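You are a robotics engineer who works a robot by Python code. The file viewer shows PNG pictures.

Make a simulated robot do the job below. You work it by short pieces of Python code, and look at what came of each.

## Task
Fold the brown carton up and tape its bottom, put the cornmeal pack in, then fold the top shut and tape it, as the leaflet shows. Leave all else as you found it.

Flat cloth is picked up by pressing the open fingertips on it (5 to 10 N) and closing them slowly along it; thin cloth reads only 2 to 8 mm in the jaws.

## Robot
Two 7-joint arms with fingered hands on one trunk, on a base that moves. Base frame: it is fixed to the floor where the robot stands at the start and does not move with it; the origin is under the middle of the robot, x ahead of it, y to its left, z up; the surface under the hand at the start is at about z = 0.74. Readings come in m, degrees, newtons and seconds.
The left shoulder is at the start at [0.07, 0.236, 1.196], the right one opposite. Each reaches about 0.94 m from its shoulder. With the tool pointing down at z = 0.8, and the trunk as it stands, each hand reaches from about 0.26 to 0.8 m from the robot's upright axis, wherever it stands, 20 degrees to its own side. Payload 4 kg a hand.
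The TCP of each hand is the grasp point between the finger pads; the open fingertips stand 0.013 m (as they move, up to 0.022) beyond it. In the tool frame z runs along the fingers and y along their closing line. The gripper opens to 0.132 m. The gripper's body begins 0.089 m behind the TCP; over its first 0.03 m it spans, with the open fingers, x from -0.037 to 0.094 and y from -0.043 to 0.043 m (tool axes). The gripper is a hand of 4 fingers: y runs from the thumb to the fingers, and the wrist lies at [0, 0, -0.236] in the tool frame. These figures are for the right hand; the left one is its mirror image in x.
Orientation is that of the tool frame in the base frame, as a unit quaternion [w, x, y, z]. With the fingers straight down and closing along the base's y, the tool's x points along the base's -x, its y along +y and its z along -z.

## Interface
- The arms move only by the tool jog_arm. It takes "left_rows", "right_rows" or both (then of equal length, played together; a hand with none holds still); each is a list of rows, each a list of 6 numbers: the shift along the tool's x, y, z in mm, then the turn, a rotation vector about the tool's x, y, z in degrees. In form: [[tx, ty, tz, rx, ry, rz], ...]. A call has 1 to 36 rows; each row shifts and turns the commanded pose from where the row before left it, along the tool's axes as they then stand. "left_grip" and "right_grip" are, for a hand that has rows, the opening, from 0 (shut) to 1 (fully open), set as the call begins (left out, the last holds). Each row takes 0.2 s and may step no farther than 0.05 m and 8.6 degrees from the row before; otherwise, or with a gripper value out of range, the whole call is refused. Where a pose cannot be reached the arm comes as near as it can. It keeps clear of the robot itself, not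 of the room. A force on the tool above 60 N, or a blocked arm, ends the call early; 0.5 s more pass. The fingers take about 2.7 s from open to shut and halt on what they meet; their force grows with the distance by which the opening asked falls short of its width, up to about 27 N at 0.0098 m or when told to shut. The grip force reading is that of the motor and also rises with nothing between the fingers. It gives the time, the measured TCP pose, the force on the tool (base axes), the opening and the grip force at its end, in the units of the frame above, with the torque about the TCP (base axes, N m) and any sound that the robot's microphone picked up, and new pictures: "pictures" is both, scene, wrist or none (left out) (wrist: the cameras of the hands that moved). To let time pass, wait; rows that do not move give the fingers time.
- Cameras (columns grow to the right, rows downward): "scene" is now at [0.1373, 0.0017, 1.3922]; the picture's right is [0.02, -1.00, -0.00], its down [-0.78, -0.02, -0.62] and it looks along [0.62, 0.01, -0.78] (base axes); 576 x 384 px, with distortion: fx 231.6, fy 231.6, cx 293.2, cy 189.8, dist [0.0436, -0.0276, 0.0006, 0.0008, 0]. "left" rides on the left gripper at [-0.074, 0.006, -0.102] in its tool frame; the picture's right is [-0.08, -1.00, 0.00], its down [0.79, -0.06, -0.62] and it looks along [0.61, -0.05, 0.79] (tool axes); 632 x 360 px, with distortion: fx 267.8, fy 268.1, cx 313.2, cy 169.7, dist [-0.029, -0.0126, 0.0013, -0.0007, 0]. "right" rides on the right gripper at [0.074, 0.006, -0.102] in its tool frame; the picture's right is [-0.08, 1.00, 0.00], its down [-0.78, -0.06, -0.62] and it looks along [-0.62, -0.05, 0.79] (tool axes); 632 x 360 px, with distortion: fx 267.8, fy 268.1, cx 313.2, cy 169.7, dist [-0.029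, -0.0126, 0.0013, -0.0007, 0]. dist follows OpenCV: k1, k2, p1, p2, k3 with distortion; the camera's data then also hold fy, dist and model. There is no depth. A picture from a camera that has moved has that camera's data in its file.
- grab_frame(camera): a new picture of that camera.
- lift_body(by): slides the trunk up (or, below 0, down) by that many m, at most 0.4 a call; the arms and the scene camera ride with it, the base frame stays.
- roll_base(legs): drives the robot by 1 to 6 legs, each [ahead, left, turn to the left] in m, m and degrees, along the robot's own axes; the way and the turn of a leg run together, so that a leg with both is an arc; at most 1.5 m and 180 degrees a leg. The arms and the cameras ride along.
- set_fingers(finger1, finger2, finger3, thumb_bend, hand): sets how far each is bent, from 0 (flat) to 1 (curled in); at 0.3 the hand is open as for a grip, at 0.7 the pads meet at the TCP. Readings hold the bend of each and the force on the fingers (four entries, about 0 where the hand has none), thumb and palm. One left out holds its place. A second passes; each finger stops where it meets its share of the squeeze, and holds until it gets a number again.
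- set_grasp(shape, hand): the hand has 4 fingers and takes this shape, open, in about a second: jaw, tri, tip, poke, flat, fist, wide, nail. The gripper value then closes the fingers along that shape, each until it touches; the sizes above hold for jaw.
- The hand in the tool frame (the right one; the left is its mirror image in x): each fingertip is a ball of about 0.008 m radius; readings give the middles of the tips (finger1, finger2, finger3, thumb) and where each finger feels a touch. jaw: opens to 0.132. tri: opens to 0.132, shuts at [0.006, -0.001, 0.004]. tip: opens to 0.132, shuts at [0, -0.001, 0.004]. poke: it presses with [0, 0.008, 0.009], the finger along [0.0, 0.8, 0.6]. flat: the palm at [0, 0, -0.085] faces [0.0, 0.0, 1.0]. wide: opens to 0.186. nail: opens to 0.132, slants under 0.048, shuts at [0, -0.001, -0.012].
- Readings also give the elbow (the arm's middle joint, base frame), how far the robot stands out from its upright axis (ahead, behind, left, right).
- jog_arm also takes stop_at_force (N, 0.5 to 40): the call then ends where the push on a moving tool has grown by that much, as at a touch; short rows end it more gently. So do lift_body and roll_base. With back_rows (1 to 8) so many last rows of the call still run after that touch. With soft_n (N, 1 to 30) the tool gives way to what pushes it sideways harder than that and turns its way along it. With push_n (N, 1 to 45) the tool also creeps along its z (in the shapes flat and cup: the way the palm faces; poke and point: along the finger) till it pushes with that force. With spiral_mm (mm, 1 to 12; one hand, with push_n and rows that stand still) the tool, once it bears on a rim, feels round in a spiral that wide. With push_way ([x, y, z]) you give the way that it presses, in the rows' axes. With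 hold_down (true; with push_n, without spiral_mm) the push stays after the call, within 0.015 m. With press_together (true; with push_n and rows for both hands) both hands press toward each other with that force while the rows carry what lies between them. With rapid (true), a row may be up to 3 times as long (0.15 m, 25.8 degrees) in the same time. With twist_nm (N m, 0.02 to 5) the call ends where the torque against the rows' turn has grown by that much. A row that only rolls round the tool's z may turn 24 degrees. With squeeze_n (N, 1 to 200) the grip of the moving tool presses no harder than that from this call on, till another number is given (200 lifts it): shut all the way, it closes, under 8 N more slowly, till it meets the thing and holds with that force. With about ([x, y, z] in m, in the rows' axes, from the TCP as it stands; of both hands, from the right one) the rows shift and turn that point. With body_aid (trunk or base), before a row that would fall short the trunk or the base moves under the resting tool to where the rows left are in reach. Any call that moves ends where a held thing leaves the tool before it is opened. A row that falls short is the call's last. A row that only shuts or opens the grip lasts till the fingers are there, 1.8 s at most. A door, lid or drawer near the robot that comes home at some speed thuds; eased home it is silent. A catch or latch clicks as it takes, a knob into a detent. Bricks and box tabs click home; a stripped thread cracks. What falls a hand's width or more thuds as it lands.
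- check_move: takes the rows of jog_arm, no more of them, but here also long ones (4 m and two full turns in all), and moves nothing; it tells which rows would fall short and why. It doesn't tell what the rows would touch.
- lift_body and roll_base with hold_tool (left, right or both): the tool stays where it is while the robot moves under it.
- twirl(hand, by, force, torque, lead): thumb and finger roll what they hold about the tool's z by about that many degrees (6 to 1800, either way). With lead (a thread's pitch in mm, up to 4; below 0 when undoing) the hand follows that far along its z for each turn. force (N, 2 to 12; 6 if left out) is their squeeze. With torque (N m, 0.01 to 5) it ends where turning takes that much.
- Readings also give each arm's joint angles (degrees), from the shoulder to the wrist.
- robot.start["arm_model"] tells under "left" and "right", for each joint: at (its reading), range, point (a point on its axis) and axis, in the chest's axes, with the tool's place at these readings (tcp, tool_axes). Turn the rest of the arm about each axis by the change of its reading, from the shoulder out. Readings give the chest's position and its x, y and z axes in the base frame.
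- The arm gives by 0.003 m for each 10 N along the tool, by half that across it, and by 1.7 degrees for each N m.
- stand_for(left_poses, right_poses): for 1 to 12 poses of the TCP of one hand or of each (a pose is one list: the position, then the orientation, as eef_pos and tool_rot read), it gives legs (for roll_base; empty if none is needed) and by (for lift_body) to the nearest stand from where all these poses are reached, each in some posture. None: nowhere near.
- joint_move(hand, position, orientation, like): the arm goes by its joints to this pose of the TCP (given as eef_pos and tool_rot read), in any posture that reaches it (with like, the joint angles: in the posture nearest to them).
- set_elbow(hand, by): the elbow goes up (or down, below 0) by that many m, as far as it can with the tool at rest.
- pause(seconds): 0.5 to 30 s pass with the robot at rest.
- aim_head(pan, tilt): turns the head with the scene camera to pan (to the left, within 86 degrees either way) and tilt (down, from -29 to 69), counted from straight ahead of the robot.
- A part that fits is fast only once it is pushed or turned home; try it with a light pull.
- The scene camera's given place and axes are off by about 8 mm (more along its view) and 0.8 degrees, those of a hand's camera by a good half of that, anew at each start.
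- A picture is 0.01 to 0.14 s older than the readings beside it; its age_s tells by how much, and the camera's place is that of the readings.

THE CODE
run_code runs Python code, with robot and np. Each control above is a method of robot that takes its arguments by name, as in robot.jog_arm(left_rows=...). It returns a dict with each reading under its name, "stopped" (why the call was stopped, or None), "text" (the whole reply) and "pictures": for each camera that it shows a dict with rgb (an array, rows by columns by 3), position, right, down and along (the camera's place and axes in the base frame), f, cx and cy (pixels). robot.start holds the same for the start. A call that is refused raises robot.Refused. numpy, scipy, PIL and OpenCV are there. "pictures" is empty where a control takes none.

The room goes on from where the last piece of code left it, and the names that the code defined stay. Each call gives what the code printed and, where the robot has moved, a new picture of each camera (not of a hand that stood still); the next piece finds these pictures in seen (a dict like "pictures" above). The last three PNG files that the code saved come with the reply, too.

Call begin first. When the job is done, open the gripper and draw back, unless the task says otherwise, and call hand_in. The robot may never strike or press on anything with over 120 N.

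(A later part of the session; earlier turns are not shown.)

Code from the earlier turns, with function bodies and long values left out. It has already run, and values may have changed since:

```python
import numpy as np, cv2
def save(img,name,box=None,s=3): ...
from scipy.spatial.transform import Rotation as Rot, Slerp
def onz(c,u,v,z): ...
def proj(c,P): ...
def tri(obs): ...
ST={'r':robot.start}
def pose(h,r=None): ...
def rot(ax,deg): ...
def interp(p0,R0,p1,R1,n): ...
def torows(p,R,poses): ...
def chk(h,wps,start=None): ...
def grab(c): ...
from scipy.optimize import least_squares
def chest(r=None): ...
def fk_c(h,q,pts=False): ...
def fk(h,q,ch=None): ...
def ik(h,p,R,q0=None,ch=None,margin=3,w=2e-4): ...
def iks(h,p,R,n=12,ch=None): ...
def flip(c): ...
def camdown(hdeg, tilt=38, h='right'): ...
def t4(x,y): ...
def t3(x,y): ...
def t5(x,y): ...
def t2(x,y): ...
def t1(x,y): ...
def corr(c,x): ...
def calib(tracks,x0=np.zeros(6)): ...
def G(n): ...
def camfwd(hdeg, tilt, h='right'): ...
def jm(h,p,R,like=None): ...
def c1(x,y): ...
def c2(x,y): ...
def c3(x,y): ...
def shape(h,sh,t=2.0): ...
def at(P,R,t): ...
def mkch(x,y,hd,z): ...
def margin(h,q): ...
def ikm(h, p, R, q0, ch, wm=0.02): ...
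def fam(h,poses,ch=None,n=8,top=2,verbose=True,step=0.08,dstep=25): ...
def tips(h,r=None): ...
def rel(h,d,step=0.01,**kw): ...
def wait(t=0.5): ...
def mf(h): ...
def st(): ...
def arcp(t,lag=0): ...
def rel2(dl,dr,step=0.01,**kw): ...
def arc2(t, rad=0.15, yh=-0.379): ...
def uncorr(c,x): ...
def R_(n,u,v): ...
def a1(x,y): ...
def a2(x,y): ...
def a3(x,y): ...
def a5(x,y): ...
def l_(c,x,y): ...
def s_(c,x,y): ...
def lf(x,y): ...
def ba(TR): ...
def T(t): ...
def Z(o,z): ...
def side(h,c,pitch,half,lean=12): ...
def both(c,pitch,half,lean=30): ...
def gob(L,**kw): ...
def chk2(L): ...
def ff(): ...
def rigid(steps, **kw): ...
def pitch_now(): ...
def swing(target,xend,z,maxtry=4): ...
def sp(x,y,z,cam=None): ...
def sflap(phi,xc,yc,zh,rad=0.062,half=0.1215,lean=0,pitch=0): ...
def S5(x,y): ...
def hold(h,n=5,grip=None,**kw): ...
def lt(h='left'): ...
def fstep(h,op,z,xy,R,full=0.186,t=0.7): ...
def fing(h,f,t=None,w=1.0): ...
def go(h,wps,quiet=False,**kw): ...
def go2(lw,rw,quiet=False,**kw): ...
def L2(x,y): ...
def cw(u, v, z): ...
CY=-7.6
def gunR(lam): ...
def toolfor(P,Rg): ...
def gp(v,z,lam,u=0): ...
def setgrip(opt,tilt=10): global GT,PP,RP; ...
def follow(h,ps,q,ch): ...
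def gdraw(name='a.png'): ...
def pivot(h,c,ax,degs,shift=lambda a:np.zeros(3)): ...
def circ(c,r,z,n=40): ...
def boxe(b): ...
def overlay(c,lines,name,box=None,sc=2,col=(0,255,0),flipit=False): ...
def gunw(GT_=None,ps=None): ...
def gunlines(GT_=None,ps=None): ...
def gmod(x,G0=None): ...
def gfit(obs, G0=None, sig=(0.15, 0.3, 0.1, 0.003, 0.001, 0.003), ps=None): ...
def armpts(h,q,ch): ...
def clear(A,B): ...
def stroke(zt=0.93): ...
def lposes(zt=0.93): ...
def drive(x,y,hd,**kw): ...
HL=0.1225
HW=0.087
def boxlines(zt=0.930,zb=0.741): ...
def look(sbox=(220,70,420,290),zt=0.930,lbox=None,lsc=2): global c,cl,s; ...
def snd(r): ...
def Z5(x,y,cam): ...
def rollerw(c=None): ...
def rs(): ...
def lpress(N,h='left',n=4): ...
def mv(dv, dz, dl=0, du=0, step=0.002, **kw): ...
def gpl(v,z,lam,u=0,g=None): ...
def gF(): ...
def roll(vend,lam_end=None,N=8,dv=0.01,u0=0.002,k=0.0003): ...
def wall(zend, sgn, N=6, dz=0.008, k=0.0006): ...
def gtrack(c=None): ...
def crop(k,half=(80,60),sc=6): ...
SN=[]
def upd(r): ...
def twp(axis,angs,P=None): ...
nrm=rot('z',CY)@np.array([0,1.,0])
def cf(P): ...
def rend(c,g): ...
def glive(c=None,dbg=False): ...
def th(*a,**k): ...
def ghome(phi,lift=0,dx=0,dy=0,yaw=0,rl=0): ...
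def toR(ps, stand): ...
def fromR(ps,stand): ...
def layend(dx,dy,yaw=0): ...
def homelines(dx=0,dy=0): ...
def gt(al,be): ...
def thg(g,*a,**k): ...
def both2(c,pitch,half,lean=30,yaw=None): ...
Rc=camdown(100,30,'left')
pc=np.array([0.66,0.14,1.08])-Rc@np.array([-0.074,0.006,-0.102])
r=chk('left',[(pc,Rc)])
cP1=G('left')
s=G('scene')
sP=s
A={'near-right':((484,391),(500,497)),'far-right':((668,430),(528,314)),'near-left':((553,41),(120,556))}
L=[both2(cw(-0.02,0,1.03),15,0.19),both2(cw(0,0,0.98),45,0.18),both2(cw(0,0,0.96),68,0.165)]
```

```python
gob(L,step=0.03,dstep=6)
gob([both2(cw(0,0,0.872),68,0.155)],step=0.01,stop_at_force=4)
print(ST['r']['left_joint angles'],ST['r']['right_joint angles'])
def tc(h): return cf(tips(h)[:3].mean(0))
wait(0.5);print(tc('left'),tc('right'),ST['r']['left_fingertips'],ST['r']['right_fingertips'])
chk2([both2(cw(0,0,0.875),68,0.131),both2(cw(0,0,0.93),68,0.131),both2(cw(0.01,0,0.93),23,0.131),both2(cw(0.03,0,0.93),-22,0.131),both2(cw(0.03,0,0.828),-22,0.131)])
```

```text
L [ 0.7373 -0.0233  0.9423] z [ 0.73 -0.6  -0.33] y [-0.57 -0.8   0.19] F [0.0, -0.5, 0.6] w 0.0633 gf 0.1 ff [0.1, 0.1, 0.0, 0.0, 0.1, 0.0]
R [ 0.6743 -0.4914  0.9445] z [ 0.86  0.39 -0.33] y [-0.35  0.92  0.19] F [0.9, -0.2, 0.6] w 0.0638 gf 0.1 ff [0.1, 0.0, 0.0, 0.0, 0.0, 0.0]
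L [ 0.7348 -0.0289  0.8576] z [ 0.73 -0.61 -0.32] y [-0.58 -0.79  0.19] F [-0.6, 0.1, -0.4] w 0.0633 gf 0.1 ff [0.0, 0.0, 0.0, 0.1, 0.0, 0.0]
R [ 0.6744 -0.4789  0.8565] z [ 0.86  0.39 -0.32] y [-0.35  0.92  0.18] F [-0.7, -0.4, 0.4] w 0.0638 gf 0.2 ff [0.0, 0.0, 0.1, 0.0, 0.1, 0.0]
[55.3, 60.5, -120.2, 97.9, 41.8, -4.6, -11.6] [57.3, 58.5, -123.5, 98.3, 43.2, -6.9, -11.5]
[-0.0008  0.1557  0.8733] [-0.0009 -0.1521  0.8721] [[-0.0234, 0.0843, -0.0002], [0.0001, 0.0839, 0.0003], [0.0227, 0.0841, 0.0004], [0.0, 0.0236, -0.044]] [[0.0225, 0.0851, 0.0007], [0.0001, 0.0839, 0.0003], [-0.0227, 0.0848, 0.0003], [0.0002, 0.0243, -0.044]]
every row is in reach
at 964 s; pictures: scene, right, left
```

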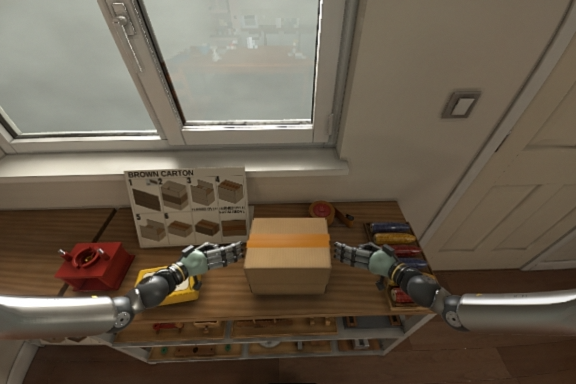

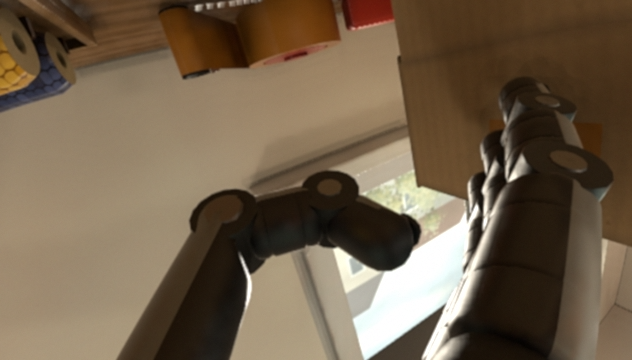

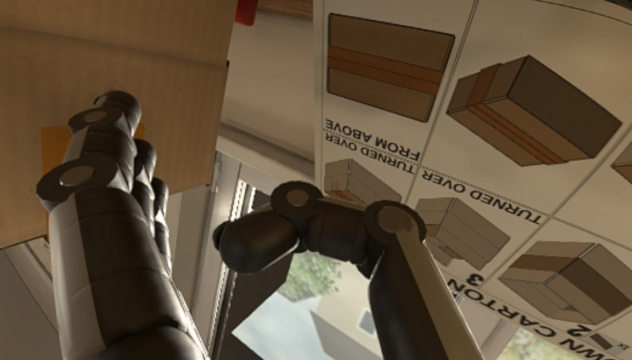

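```python
def fv(h): return rot('z',-CY)@np.array(mf(h))
def sq():
    wait(0.5);print('L',tc('left').round(4),fv('left').round(1),ST['r']['left_finger forces'][:3],'| R',tc('right').round(4),fv('right').round(1),ST['r']['right_finger forces'][:3]);return (fv('left')[1]-fv('right')[1])/2
def inw(d,dr=None):
    dr=d if dr is None else dr;return rel2(-d*nrm,dr*nrm,step=0.002,quiet=True)
def squeeze(N,first=0.0):
    if first: inw(first)
    for k in range(10):
        f=sq()
        if abs(f-N)<1.3: break
        inw(float(np.clip((N-f)*0.0004,-0.002,0.002)))
inw(0.018,0.015);squeeze(8)
```

```text
L [-0.0013  0.1404  0.8733] [ 0.2 -0.1  0. ] [0.0, 0.0, 0.0] | R [-0.0003 -0.1397  0.8721] [-0.2 -0.2  0.2] [0.0, 0.0, 0.0]
L [0.0008 0.1395 0.8726] [-0.2 -0.4  0. ] [0.1, 0.0, 0.0] | R [ 0.     -0.1372  0.8716] [ 0.1 -0.4  0.2] [0.1, 0.1, 0.1]
L [0.0003 0.1361 0.8733] [-0.4  0.5  0.1] [0.0, 0.1, 0.1] | R [-0.001  -0.1361  0.8719] [-0.2  0.2  0.2] [0.1, 0.0, 0.0]
L [0.0002 0.1342 0.8746] [0.1 0.8 0. ] [0.9, 0.0, 0.1] | R [ 0.0006 -0.1345  0.8715] [-0.2 -0.1 -0.2] [0.1, 0.0, 0.5]
L [0.0013 0.1321 0.8719] [-0.4  3.6  0.7] [1.8, 1.4, 1.6] | R [ 0.0009 -0.1337  0.8717] [ 0.2 -3.8  0.4] [0.1, 0.5, 4.4]
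L [0.0014 0.1333 0.8725] [-0.5  7.8  1.2] [4.6, 0.7, 3.9] | R [-0.0019 -0.1312  0.8722] [ 0.4 -7.3  0.2] [1.7, 4.9, 2.8]
at 972 s; pictures: scene, right, left
```

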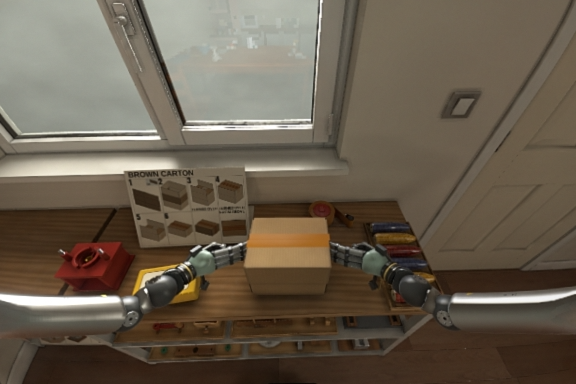

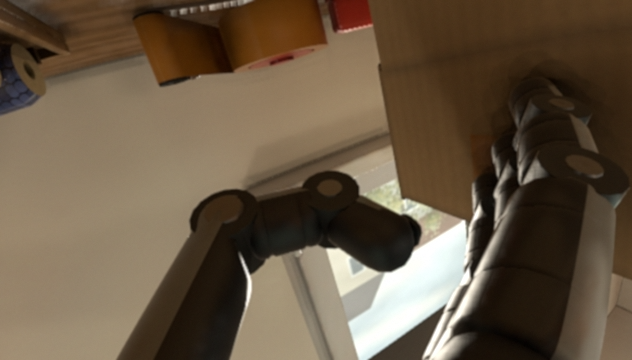

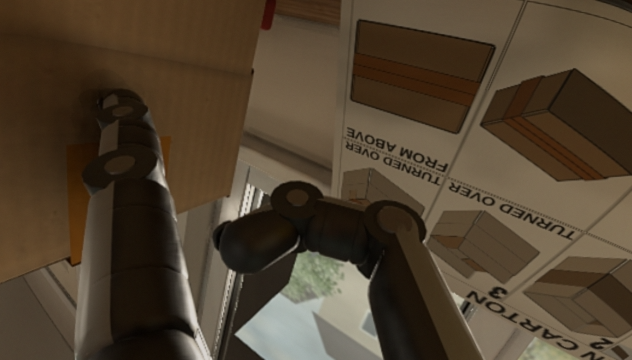

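```python
def pitch2():
    z=rot('z',-CY)@(pose('left')[1][:,2]+pose('right')[1][:,2]);return np.degrees(np.arctan2(z[0],-z[2]))
def mid(): return (tc('left')+tc('right'))/2
def carry(du=0,dv=0,dz=0,dp=0,N=8,**kw):
    c0=cw(*mid());d=rot('z',CY)@np.array([du,dv,dz]);n=max(1,int(np.ceil(abs(dp)/3)));P=[pose('left'),pose('right')];L=[]
    for i in range(1,n+1):
        Q=rot(nrm,-dp*i/n) if dp else np.eye(3);L.append(tuple((c0+d*i/n+Q@(p-c0),Q@R) for p,R in P))
    kw.setdefault('step',0.008)
    r=gob(L,dstep=3.5,quiet=True,**kw);f=sq()
    if N and abs(f-N)>2.5: squeeze(N)
    print('  pitch %.1f'%pitch2(),mid().round(3));return r
carry(dz=0.02);carry(dz=0.035)
for k in range(3): carry(du=0.003,dp=-15)
```

```text
L [0.0026 0.133  0.8926] [ 0.4  8.3 -1.5] [0.1, 3.7, 1.5] | R [ 0.0004 -0.1334  0.8919] [ 0.4 -8.   0. ] [1.7, 2.7, 1.2]
  pitch 68.2 [ 0.001 -0.     0.892]
STOPPED: stopped in row 5 (right hand): the held thing left the tool; the commanded pose is now the measured one
L [0.0028 0.1326 0.9274] [-0.1  1.6 -0. ] [0.5, 0.5, 0.0] | R [ 0.0012 -0.1329  0.9269] [-0.  -1.4 -0.4] [0.8, 0.1, 0.0]
L [0.0018 0.1321 0.9276] [-0.   0.6 -0.2] [0.3, 0.0, 0.0] | R [ 0.0018 -0.1334  0.9268] [ 0.1 -0.   0.2] [0.0, 0.1, 0.0]
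L [0.0015 0.1319 0.9271] [-0.5  3.3  1.2] [4.0, 0.1, 0.0] | R [ 0.0037 -0.1328  0.9253] [-0.4 -3.6  0.6] [4.3, 0.0, 0.0]
L [0.0018 0.132  0.9283] [-0.6  5.8  1.2] [1.4, 5.0, 0.1] | R [ 0.0006 -0.1322  0.9268] [-0.2 -6.   0.6] [5.8, 0.0, 0.0]
STOPPED: stopped in row 1 (left hand): the held thing left the tool; the commanded pose is now the measured one
L [0.0004 0.1323 0.9285] [-0.   2.5 -0.3] [2.5, 0.0, 0.0] | R [ 0.0016 -0.1334  0.9257] [ 0.2 -2.4 -0.3] [2.6, 0.1, 0.0]
L [0.0004 0.1317 0.9283] [-0.4  5.1  1.7] [4.5, 0.1, 0.0] | R [ 0.0019 -0.133   0.9257] [-0.5 -5.   0.4] [4.1, 0.5, 0.0]
L [0.0011 0.131  0.9286] [-1.2  5.9  2.1] [5.9, 0.0, 0.0] | R [ 0.0039 -0.1319  0.9263] [-0.9 -5.9  0.7] [4.6, 1.0, 0.1]
L [0.001  0.1311 0.9286] [-0.6  8.4  2.2] [7.8, 0.0, 0.1] | R [ 0.0037 -0.1316  0.9265] [-0.3 -7.4  1.8] [5.7, 1.6, 0.1]
  pitch 67.9 [ 0.002 -0.     0.928]
L [0.0038 0.1303 0.9269] [0.  3.9 0.3] [3.4, 0.0, 0.0] | R [ 0.0074 -0.1311  0.9248] [-0.2 -3.7  0.3] [1.7, 2.2, 0.0]
L [0.0038 0.1313 0.9291] [0.5 4.2 0. ] [5.0, 1.3, 0.1] | R [ 0.0077 -0.1324  0.9248] [-0.  -4.2  1. ] [3.5, 2.0, 0.0]
L [0.0019 0.1289 0.9311] [-0.1  9.9 -0.1] [9.5, 0.2, 0.0] | R [ 0.0078 -0.1343  0.9251] [-0.2 -9.7  2.2] [7.5, 2.1, 0.0]
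L [0.0055 0.131  0.9277] [-0.6  6.3  0.9] [7.8, 0.1, 0.1] | R [ 0.0087 -0.1326  0.925 ] [-0.  -6.5  0.5] [5.6, 2.3, 0.0]
L [0.0033 0.1292 0.9283] [-0.2  8.9 -0. ] [8.5, 2.1, 0.1] | R [ 0.0084 -0.133   0.9252] [ 0.  -9.8  1.1] [6.9, 2.6, 0.0]
L [0.0032 0.1293 0.9283] [-0.1  9.  -0.1] [8.6, 1.9, 0.0] | R [ 0.0084 -0.1329  0.9252] [-0.1 -9.3  1.4] [6.7, 2.5, 0.1]
  pitch 53.3 [ 0.006 -0.002  0.927]
L [0.0048 0.1292 0.9283] [-0.3  8.4 -0.3] [7.7, 1.8, 0.1] | R [ 0.0106 -0.133   0.9229] [ 0.3 -8.2  1.6] [7.3, 1.6, 0.1]
  pitch 38.1 [ 0.008 -0.002  0.926]
L [0.0105 0.1308 0.9294] [0.3 9.8 0.2] [10.7, 0.8, 0.0] | R [ 0.0091 -0.1316  0.924 ] [ 0.1 -9.6 -0.1] [10.9, 0.0, 0.0]
  pitch 23.1 [ 0.01  -0.     0.927]
at 995 s; pictures: scene, right, left
```

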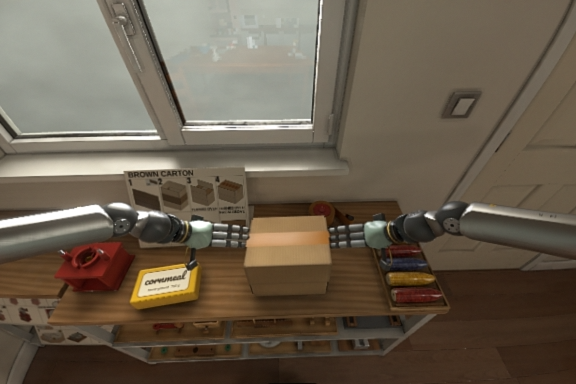

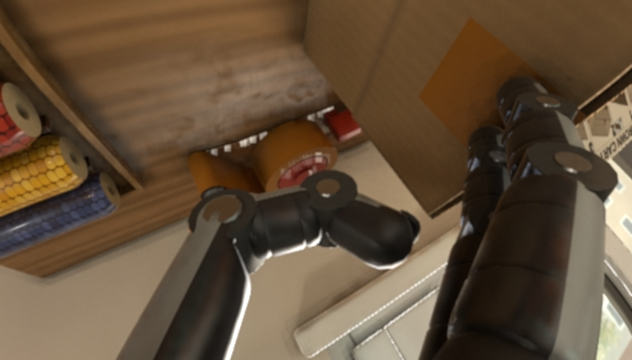

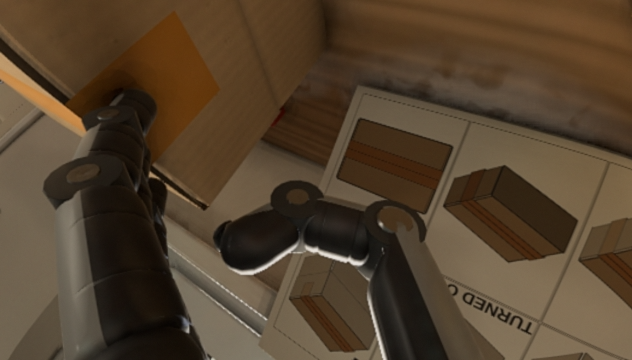

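```python
print(SN)
inw(-0.012)
gob([both2(cw(0,0,0.92),45,0.148),both2(cw(0,0,0.872),68,0.148)],step=0.01,stop_at_force=4)
s=G('scene');overlay(s,boxlines(),'c.png',(190,150,400,330),5)
inw(0.012);squeeze(5)
def pcarry(du=0,dv=0,dz=0,dp=0,N=9,n=None,pre=0,post=0,**kw):
    c0=cw(*mid());d=rot('z',CY)@np.array([du,dv,dz]);n=n or max(1,int(np.ceil(max(abs(dp)/3,np.linalg.norm(d)/0.005))))
    rows={}
    for h in('left','right'):
        p,R=pose(h);ps=[(c0,R)]*pre+[(c0+d*i/n,(rot(nrm,-dp*i/n) if dp else np.eye(3))@R) for i in range(1,n+1)];ps+=[ps[-1]]*post;rows[h+'_rows']=torows(c0,R,ps)
    p,R=pose('right')
    r=upd(robot.jog_arm(**rows,push_n=N,press_together=True,about=[float(x) for x in R.T@(c0-p)],**kw))
    print('STOP',r['stopped'],[l for l in r['text'].split('\n') if any(w in l for w in('push','press','short','squeez'))]);sq();print('  pitch %.1f'%pitch2(),mid().round(3));return r
r=pcarry(n=6);print(r['text'])
```

```text
[(845.9, 'heard: snap')]
STOPPED: stopped in row 6 (left hand): the held thing left the tool; the commanded pose is now the measured one
STOPPED: stopped in row 2 (left hand): the force on the tool changed by as much as was asked; the commanded pose now lies on the row's line, as far along as the tool got
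L [ 0.7237 -0.0472  0.8934] z [ 0.3  -0.56 -0.77] y [-0.33 -0.82  0.47] F [-0.9, -0.4, -0.1] w 0.0604 gf 0.1 ff [0.0, 0.1, 0.0, 0.0, 0.0, 0.1]
R [ 0.6682 -0.4606  0.8888] z [ 0.44  0.45 -0.78] y [-0.1   0.88  0.46] F [-0.5, 0.7, 0.1] w 0.0627 gf 0.0 ff [0.0, 0.0, 0.0, 0.1, 0.1, 0.0]
L [0.0106 0.1307 0.9341] [ 1.3 14.9  1.9] [13.6, 0.0, 0.0] | R [ 0.0099 -0.1315  0.9259] [ -1.2 -14.    5.3] [12.2, 0.0, 0.0]
L [0.0099 0.1308 0.9312] [ 0.1 11.6 -0.4] [10.9, 0.1, 0.1] | R [ 0.0101 -0.1326  0.9254] [ -0.2 -11.3   0.6] [10.6, 0.1, 0.1]
L [0.0115 0.1314 0.9316] [0.2 5.5 1.1] [6.2, 0.0, 0.1] | R [ 0.0112 -0.1323  0.9235] [ 0.3 -5.2  1. ] [6.4, 0.0, 0.1]
STOP None []
L [0.0098 0.1304 0.9314] [ 0.4  8.5 -0.2] [8.2, 0.0, 0.1] | R [ 0.0118 -0.1322  0.9238] [-0.4 -8.4  2.5] [6.4, 1.8, 0.1]
  pitch 25.5 [ 0.011 -0.001  0.928]
time: 1003.8
left_eef_pos: [0.7197, -0.0549, 0.8929]
left_tool_rot: [0.278, 0.932, -0.123, 0.197]
left_ft_force: [0.5, 6.9, 0.3]
left_mean force: [0.81, 8.44, 0.14]
left_torque: [-0.2, 0.0, -0.31]
left_grip_width: 0.0603
left_grip_force: 3.8
left_shape: fingers
left_bend: [0.26, 0.21, 0.2, 1.0]
left_finger forces: [7.2, 0.0, 0.0, 0.0, 0.0, 0.1]
left_fingertips: [[-0.023, 0.0789, 0.0021], [-0.0001, 0.0839, 0.0], [0.0233, 0.0851, -0.0005], [0.0, 0.0236, -0.044]]
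left_touch: [[-0.0207, 0.0863, 0.0078], -, -, -]
left_joint angles: [80.6, 63.1, -113.2, 106.5, -22.0, -1.4, 28.7]
left_elbow: [0.4606, 0.3093, 1.2783]
right_eef_pos: [0.6674, -0.4545, 0.8902]
right_tool_rot: [0.229, 0.002, 0.942, 0.245]
right_ft_force: [-1.7, -5.9, 2.8]
right_mean force: [-1.32, -7.73, 1.67]
right_torque: [0.38, 0.01, 0.33]
right_grip_width: 0.0603
right_grip_force: 3.5
right_shape: fingers
right_bend: [0.25, 0.25, 0.21, 1.0]
right_finger forces: [5.5, 1.2, 0.0, 0.1, 0.0, 0.0]
right_fingertips: [[0.0234, 0.0787, 0.0029], [0.0, 0.0779, 0.0051], [-0.0228, 0.083, 0.0016], [-0.0006, 0.0244, -0.043]]
right_touch: [[0.025, 0.0872, 0.0074], [0.003, 0.0857, 0.0084], -, -]
right_joint angles: [82.3, 60.8, -115.8, 106.3, -20.9, -2.5, 30.4]
right_elbow: [0.3319, -0.7391, 1.2781]
left joints allow a turn about the tool's z of: [210.0, -150.0]
right joints allow a turn about the tool's z of: [150.0, -210.0]
trunk travel left (down, up): [-0.799, 0.141]
robot x, y, heading: [0.1459, -0.1883, -7.7]
stands out: [0.568, 0.288, 0.611, 0.604]
chest position: [0.1502, -0.1875, 1.3196]
chest axes: [[0.9911, -0.1331, -0.0029], [0.1331, 0.9911, -0.0002], [0.0029, -0.0002, 1.0]]
head pan, tilt: [-0.1, 45.0]
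at 1004 s; pictures: scene, right, c.png
```

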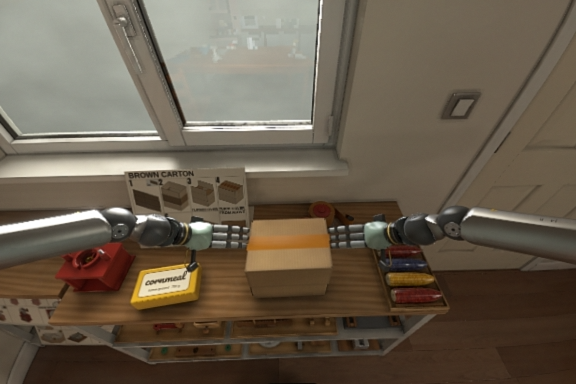

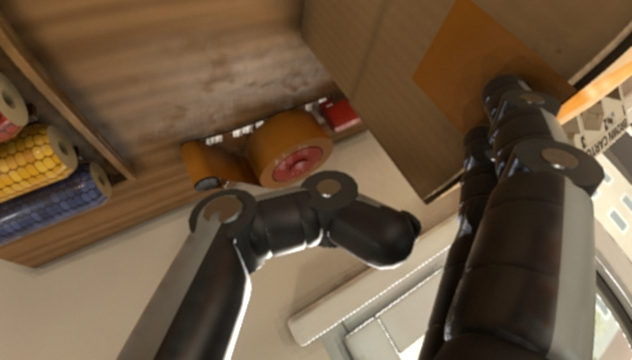

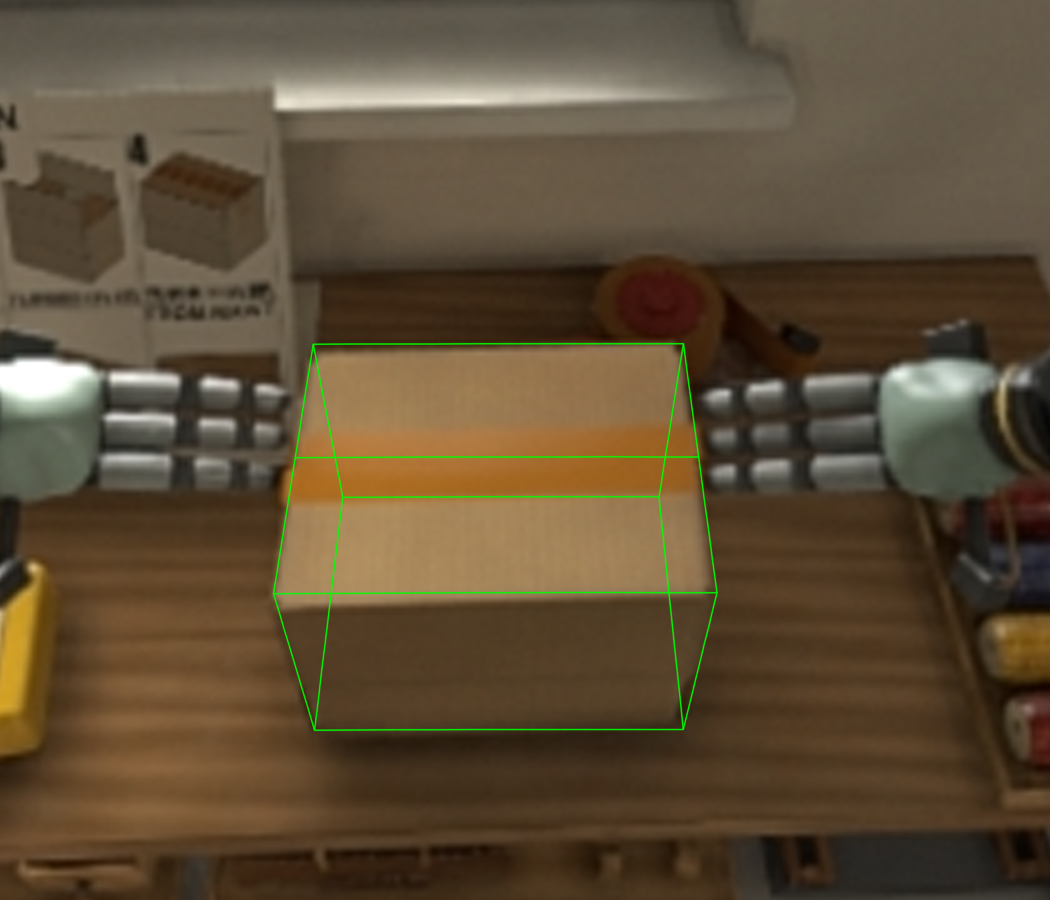

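```python
def gob_r(L,tries=4,**kw):
    for k in range(tries):
        r=gob(L if k==0 else L[-1:],quiet=True,**kw)
        if not r['stopped'] or 'held thing' not in r['stopped']: break
    return r
def outto(half):
    for k in range(4):
        a,b=half-tc('left')[1],half+tc('right')[1]
        if max(a,b)<0.003: break
        inw(-a,-b)
outto(0.15);sq()
fing('left',0.2,1.0,0);fing('right',0.2,1.0,0.5)
gob_r([both2(cw(0,0,0.92),45,0.15),both2(cw(-0.003,0,0.872),68,0.15)],step=0.01,stop_at_force=4);sq();print(pitch2())
s=G('scene');overlay(s,boxlines(),'c.png',(190,150,400,330),5)
```

```text
STOPPED: stopped in row 4 (right hand): the held thing left the tool; the commanded pose is now the measured one
L [0.0093 0.1504 0.9339] [ 0.3 -0.2 -0.1] [0.1, 0.0, 0.0] | R [ 0.0106 -0.1507  0.9248] [ 0.3 -0.3 -0. ] [0.0, 0.0, 0.0]
L [-0.0051  0.1491  0.8731] [ 0.2 -0.2  0.1] [0.1, 0.0, 0.0] | R [-0.0026 -0.1489  0.8725] [-0.2  0.2  0.4] [0.0, 0.1, 0.1]
67.92017743671697
at 1015 s; pictures: scene, right, left, c.png
```

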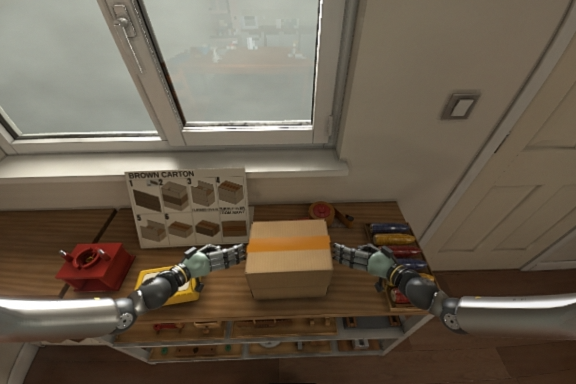

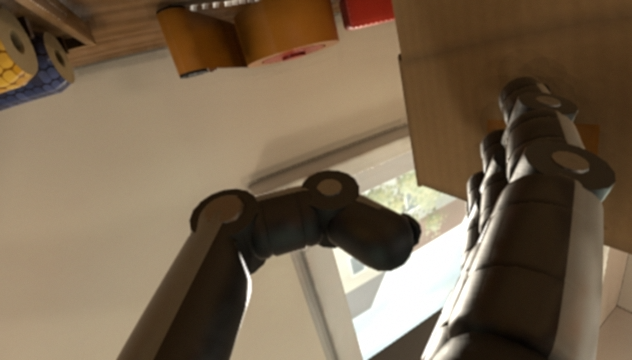

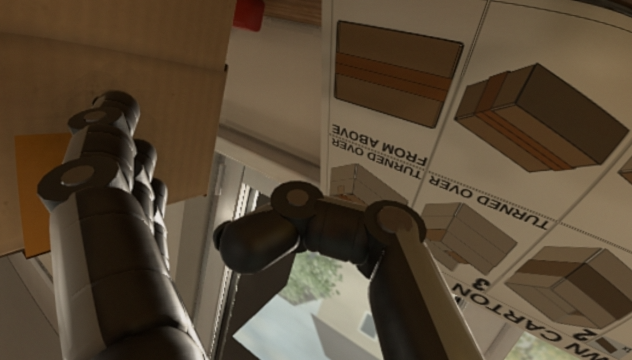

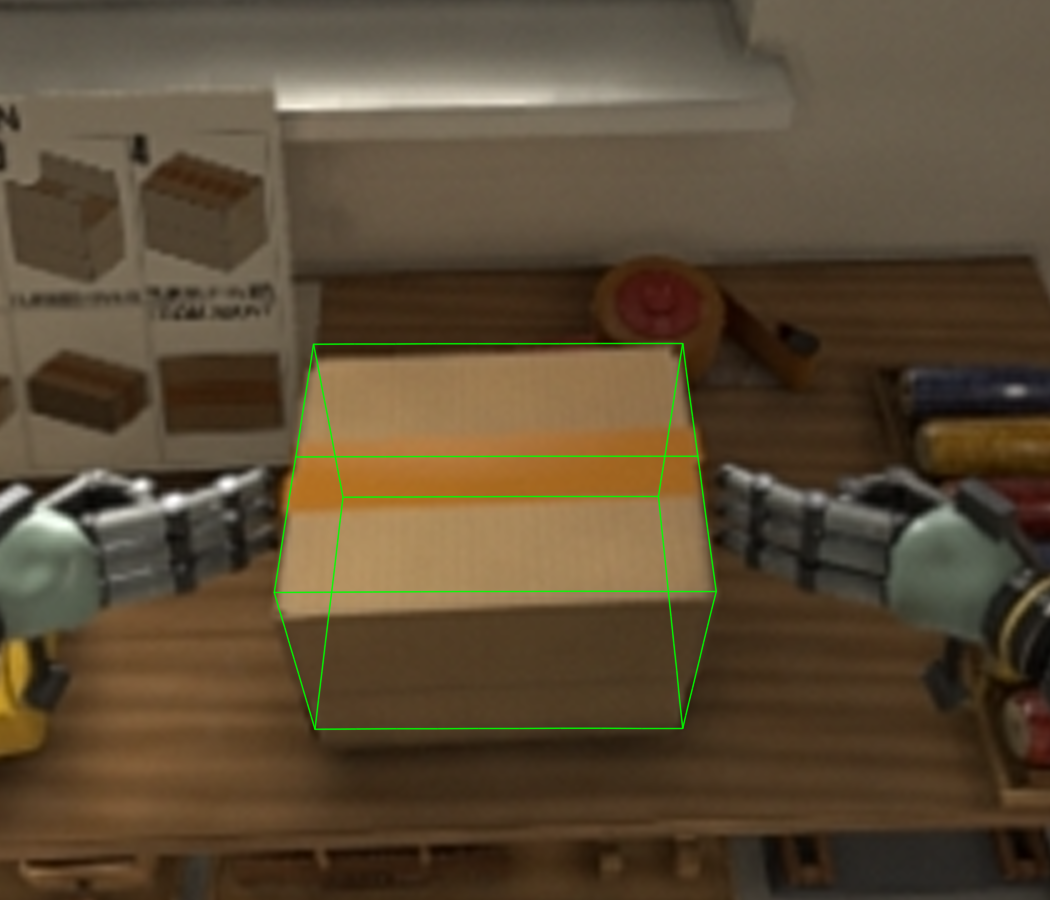

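```python
def fitbox(Q):
    # Q: corners near-left, near-right, far-right, far-left
    Q=np.array(Q);v=(Q[0]-Q[1])+(Q[3]-Q[2]);u=(Q[3]-Q[0])+(Q[2]-Q[1]);y1=np.degrees(np.arctan2(-v[0],v[1]));y2=np.degrees(np.arctan2(u[1],u[0]))
    print('centre',Q.mean(0).round(4),'yaw',round(y1,1),round(y2,1),'size',(np.linalg.norm(v)/2).round(4),(np.linalg.norm(u)/2).round(4));return Q.mean(0)[:2],y1
CC,CY=fitbox([onz(s,190+x/5,150+y/5,0.93) for x,y in [(279,619),(714,597),(679,345),(316,360)]]);nrm=rot('z',CY)@np.array([0,1.,0])
gob_r([both2(cw(0,0,0.870),68,0.138)],step=0.004,stop_at_force=4);sq()
r=pcarry(n=10,N=10)
r=pcarry(dz=0.02,N=10,post=1)
s=G('scene');overlay(s,boxlines(0.95,0.761),'c.png',(190,150,400,330),5)
```

```text
centre [ 0.6562 -0.2515  0.93  ] yaw -4.7 -7.3 size 0.2388 0.1755
L [0.001  0.1386 0.8679] [-0.2 -0.4 -0.1] [0.0, 0.1, 0.0] | R [-0.0008 -0.1382  0.87  ] [ 0.2 -0.2 -0.3] [0.0, 0.0, 0.0]
STOP None []
L [0.0053 0.1324 0.8681] [-0.2 11.7  2.8] [7.4, 0.0, 3.0] | R [ 0.0008 -0.1331  0.8703] [  0.2 -12.    0.3] [3.3, 4.5, 2.5]
  pitch 68.0 [ 0.003 -0.     0.869]
STOP None []
L [0.0043 0.1333 0.8857] [ 0.2 11.6 -1.3] [3.7, 3.2, 4.2] | R [-0.0014 -0.1344  0.8889] [ -0.3 -11.4   0.1] [2.9, 2.6, 5.5]
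  pitch 68.1 [ 0.001 -0.001  0.887]
at 1022 s; pictures: scene, right, left, c.png
```

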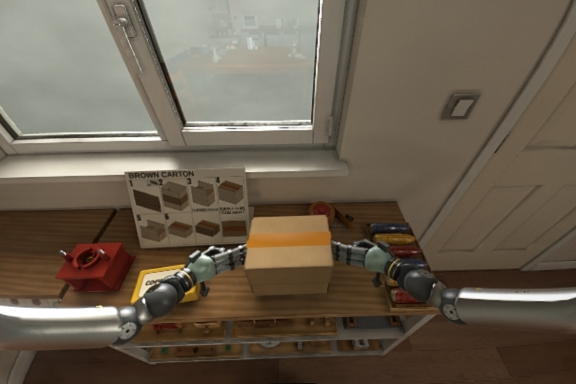

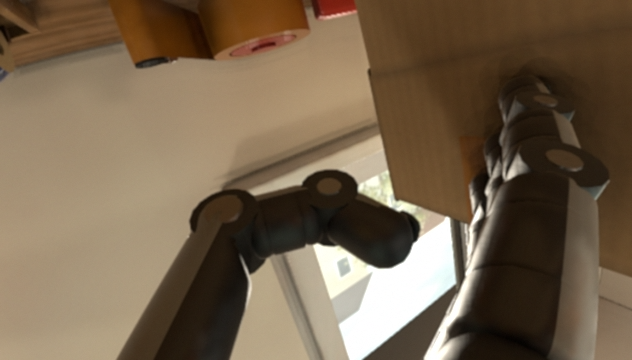

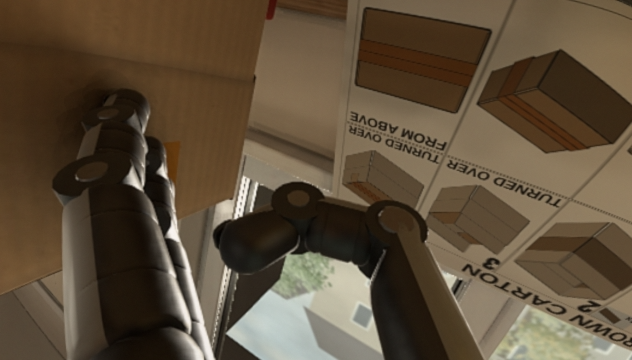

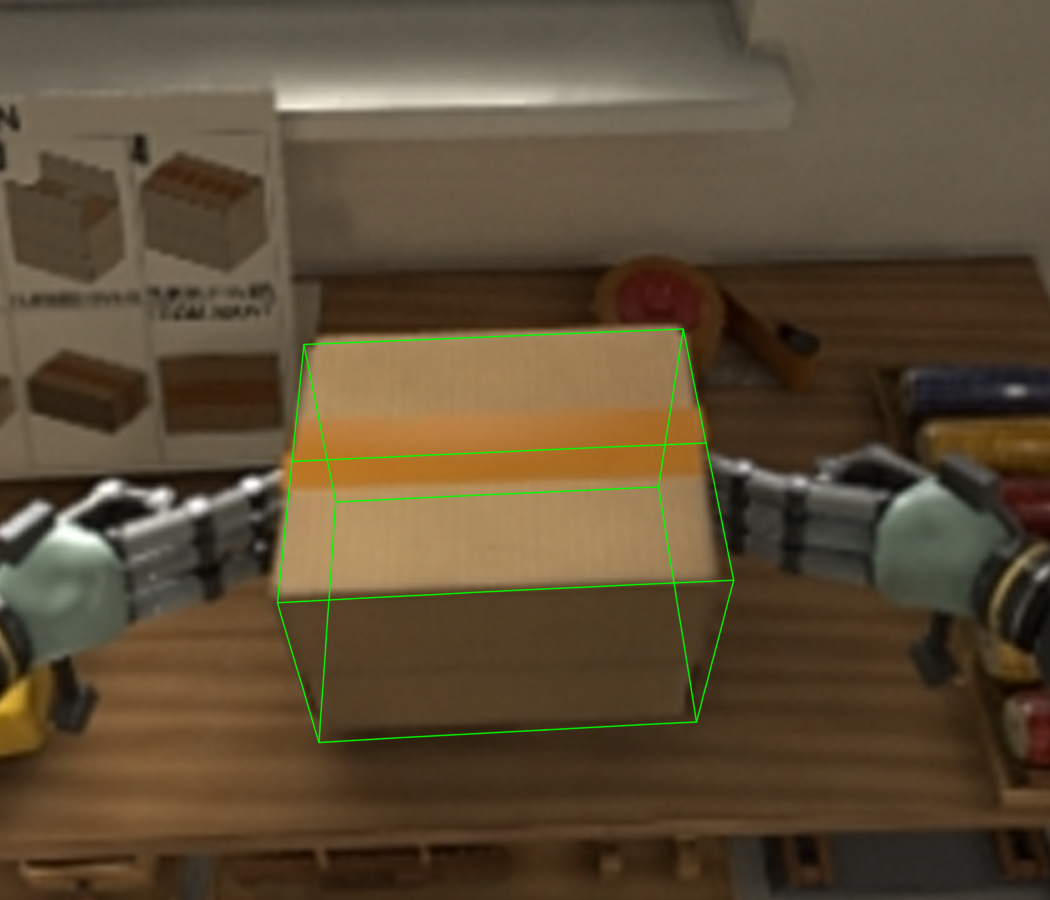

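```python
def pc_to(u=None,v=None,z=None,pit=None,N=10,tries=3,**kw):
    for k in range(tries):
        m=mid();a=[0 if t is None else t-m[i] for i,t in enumerate((u,v,z))];dp=0 if pit is None else pit-pitch2()
        r=pcarry(a[0],a[1],a[2],dp,N=N,post=1,**kw)
        if not r['stopped'] or 'held thing' not in r['stopped']: break
        pcarry(n=4,N=N)
    return r
pc_to(z=0.92)
pc_to(u=0.015,z=0.922,pit=25)
```

```text
STOP None []
L [0.0082 0.1332 0.917 ] [ 0.2  8.1 -0.5] [0.8, 2.6, 3.2] | R [ 0.0008 -0.1322  0.9209] [-0.2 -7.9 -0.5] [3.7, 2.8, 0.0]
  pitch 67.9 [0.004 0.    0.919]
STOP stopped in row 12 (left hand): the held thing left the tool; the commanded pose is now the measured one []
L [0.0118 0.1326 0.9238] [-0.5  1.9 -0.2] [0.3, 0.1, 1.7] | R [ 0.0085 -0.1337  0.9265] [ 0.2 -1.8 -0.5] [0.9, 1.1, 0.0]
  pitch 40.2 [ 0.01  -0.001  0.925]
STOP None []
L [0.0141 0.1331 0.9193] [-0.6 10.2 -0.2] [2.5, 0.8, 6.7] | R [ 0.0094 -0.1319  0.9274] [ 0.7 -9.8  1.2] [1.8, 2.6, 5.4]
  pitch 40.4 [0.012 0.001 0.923]
STOP stopped in row 6 (right hand): the held thing left the tool; the commanded pose is now the measured one []
L [0.0148 0.1342 0.9222] [ 0.2  5.6 -0.3] [1.4, 0.0, 2.8] | R [ 0.0092 -0.1324  0.9277] [-0.3 -5.5 -0.5] [1.4, 2.5, 0.0]
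  pitch 31.0 [0.012 0.001 0.925]
STOP None []
L [0.0163 0.1333 0.9204] [-0.  10.4  0.5] [2.0, 3.0, 6.1] | R [ 0.0111 -0.1316  0.9302] [ -0.5 -10.6  -0.3] [3.6, 1.8, 4.9]
  pitch 31.1 [0.014 0.001 0.925]
STOP None []
L [0.0155 0.1331 0.9189] [-0.4  9.2  1. ] [2.8, 5.4, 2.2] | R [ 0.0143 -0.1319  0.9242] [ 0.3 -8.7 -0.2] [0.1, 7.3, 2.5]
  pitch 25.0 [0.015 0.001 0.922]
at 1036 s; pictures: scene, right, left
```

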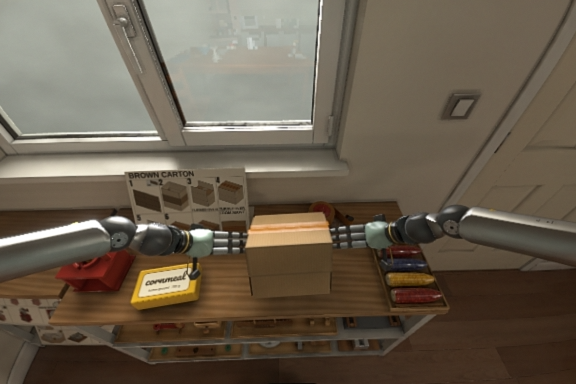

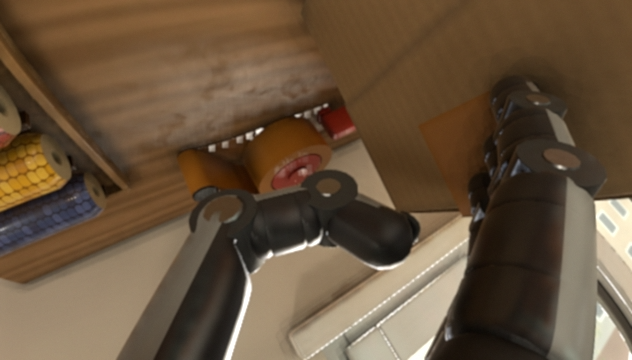

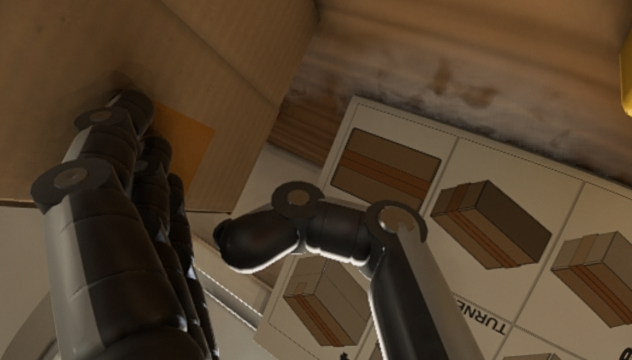

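```python
s=G('scene');cl=G('left');c=G('right')
def cbox(x,H=0.189):
    # carton with its taped face toward local +z ; x: pos(3) of the taped face's centre, rotvec(3)
    R=Rot.from_rotvec(x[3:]).as_matrix();return lambda u,v,w: x[:3]+R@np.array([u,v,w])
def cboxlines(x):
    f=cbox(x);Ls=[]
    for w in (0,-0.103,-0.189):
        Ls.append(np.vstack([np.linspace(f(a*HW,b*HL,w),f(c_*HW,d*HL,w),10) for a,b,c_,d in [(-1,-1,1,-1),(1,-1,1,1),(1,1,-1,1),(-1,1,-1,-1)]]))
    for a in(-1,1):
        for b in(-1,1): Ls.append(np.linspace(f(a*HW,b*HL,0),f(a*HW,b*HL,-0.189),10))
    for b in(-1,1): Ls.append(np.array([f(-0.024,b*HL,0),f(-0.024,b*HL,-0.063),f(0.024,b*HL,-0.063),f(0.024,b*HL,0)]))
    return Ls
def cfit(obs,x0):
    def f(x):
        g=cbox(x);return np.concatenate([proj(c_,g(*m))[0]-[u,v] for c_,u,v,m in obs])
    r=least_squares(f,x0);x=r.x;R=Rot.from_rotvec(x[3:]).as_matrix();g=cbox(x)
    Rl=rot('z',-CY)@R;print('res',r.fun.round(1),'tilt %.1f'%np.degrees(np.arctan2(Rl[0,2],Rl[2,2])),'v axis',Rl[:,1].round(3),'low',min(g(a*HW,b*HL,w)[2] for a in(-1,1) for b in(-1,1) for w in(0,-0.189)).round(4),'tips in box',[(R.T@(tips(h)[:3].mean(0)-x[:3])).round(3) for h in('left','right')])
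    return x
x0=np.r_[cw(0.03,0,0.96),Rot.from_matrix(rot('z',CY)@rot('y',25)).as_rotvec()]
XB=cfit([(s,253,214,(HW,HL,0)),(s,324,212,(HW,-HL,0)),(s,247,249,(-HW,HL,0)),(s,333,245,(-HW,-HL,0)),(s,251,296,(-HW,HL,-0.189)),(s,331,291,(-HW,-HL,-0.189)),(cl,231,213,(HW,HL,0)),(cl,215,129,(0.024,HL,-0.063)),(c,419,125,(0.024,-HL,-0.063))],x0)
overlay(s,cboxlines(XB),'c.png',(190,150,400,330),5);overlay(cl,cboxlines(XB),'a.png');overlay(c,cboxlines(XB),'b.png')
```

```text
res [ 1.7  0.   1.6 -1.1 -1.5 -3.3  1.3 -3.1  2.3  0.   1.9  1.9 -0.9  3.6  1.7 -2.5  0.1 -1. ] tilt 20.6 v axis [ 0.03   0.999 -0.042] low 0.7384 tips in box [array([-0.026,  0.136, -0.038]), array([-0.017, -0.129, -0.041])]
at 1036 s; pictures: c.png, a.png, b.png
```

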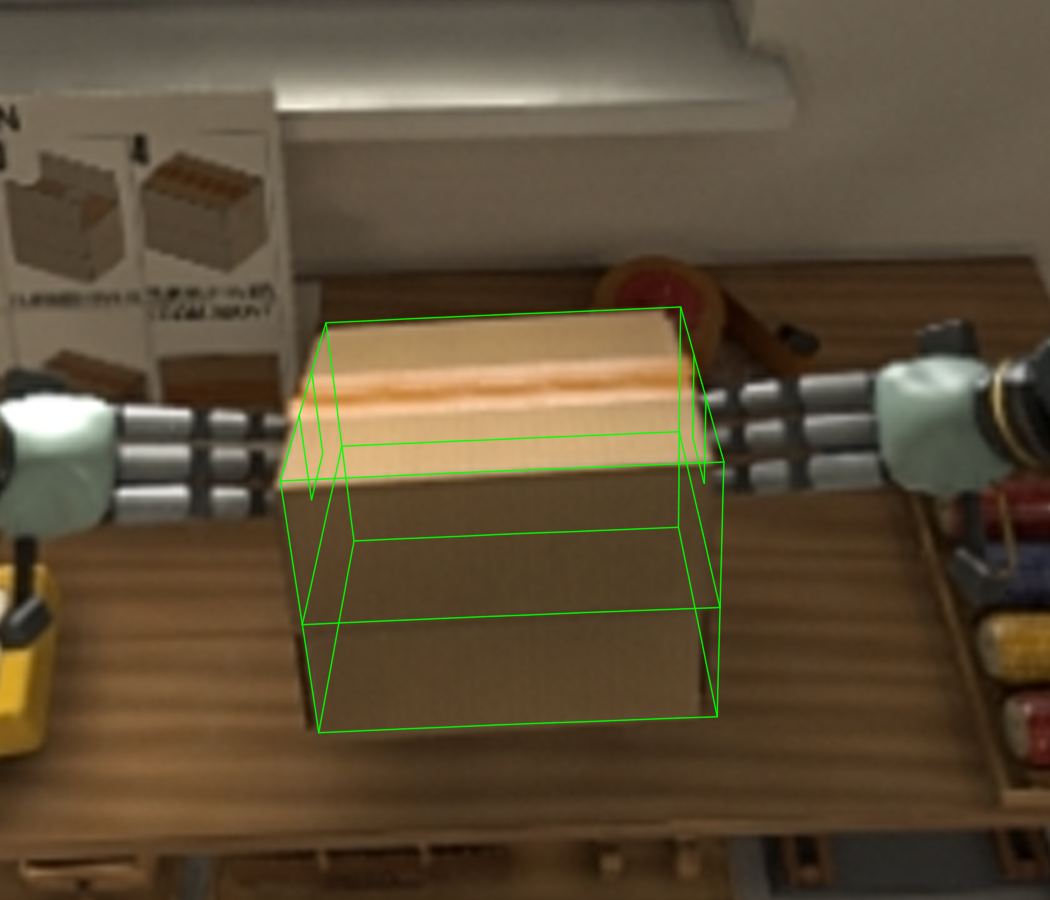

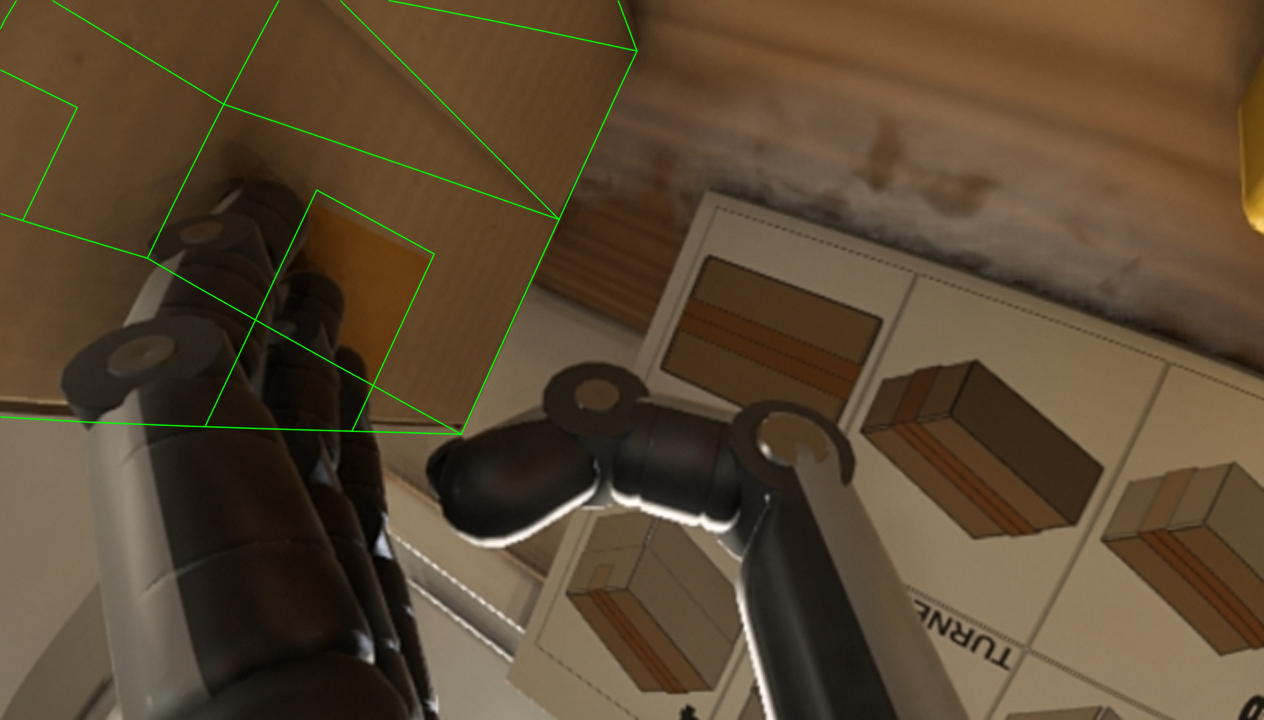

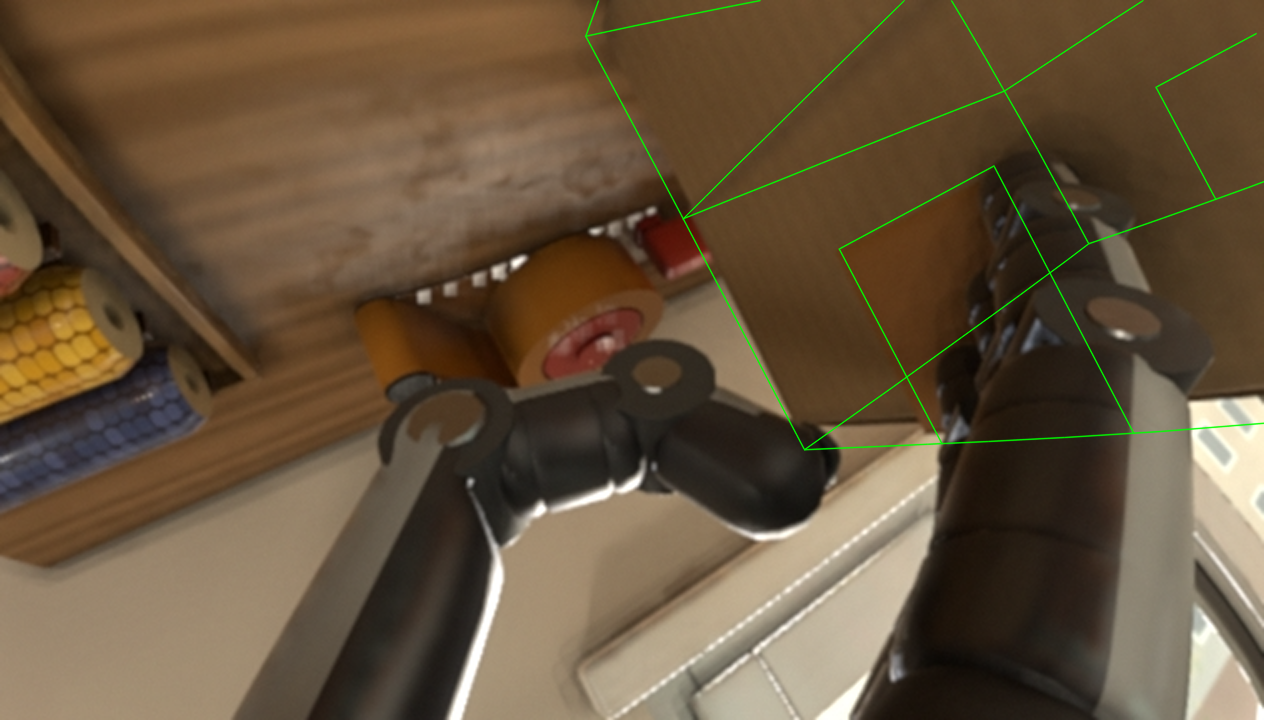

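```python
E=cf(cbox(XB)(HW,0,-0.189));print('edge',E,cw(*E))
pcarry(n=5,N=14)
pc_to(z=mid()[2]+0.014,N=14,n=6)
pc_to(u=mid()[0]-0.11,N=14,n=24)
def refit(show=True):
    global s,cl,c
    s=G('scene');cl=G('left');c=G('right')
s=G('scene');cl=G('left');c=G('right')
XB2=XB.copy();XB2[:3]+=rot('z',CY)@np.array([-0.11,0,0.014])
overlay(s,cboxlines(XB2),'c.png',(190,170,400,350),5);overlay(cl,cboxlines(XB2),'a.png');overlay(c,cboxlines(XB2),'b.png')
```

```text
edge [ 0.0634 -0.0122  0.7435] [ 0.7184 -0.2689  0.7435]
STOP None []
L [0.0179 0.1311 0.9156] [-0.4 12.3  0.5] [3.0, 4.1, 4.9] | R [ 0.0156 -0.1341  0.9206] [ -0.5 -12.5   2.1] [4.4, 1.5, 5.6]
  pitch 25.1 [ 0.017 -0.001  0.918]
STOP None []
L [0.0181 0.1319 0.9273] [ 0.1 14.2 -0.6] [4.7, 5.4, 3.9] | R [ 0.0157 -0.1327  0.9334] [  0.2 -14.   -0.1] [7.3, 1.4, 5.2]
  pitch 24.9 [ 0.017 -0.     0.93 ]
STOP None []
L [-0.0937  0.1366  0.9263] [-0.4 13.6 -1.2] [6.1, 3.7, 2.6] | R [-0.0943 -0.1287  0.9357] [  0.6 -13.8   0.2] [2.0, 2.9, 7.3]
  pitch 24.9 [-0.094  0.004  0.931]
at 1046 s; pictures: scene, right, left, c.png, a.png, b.png
```

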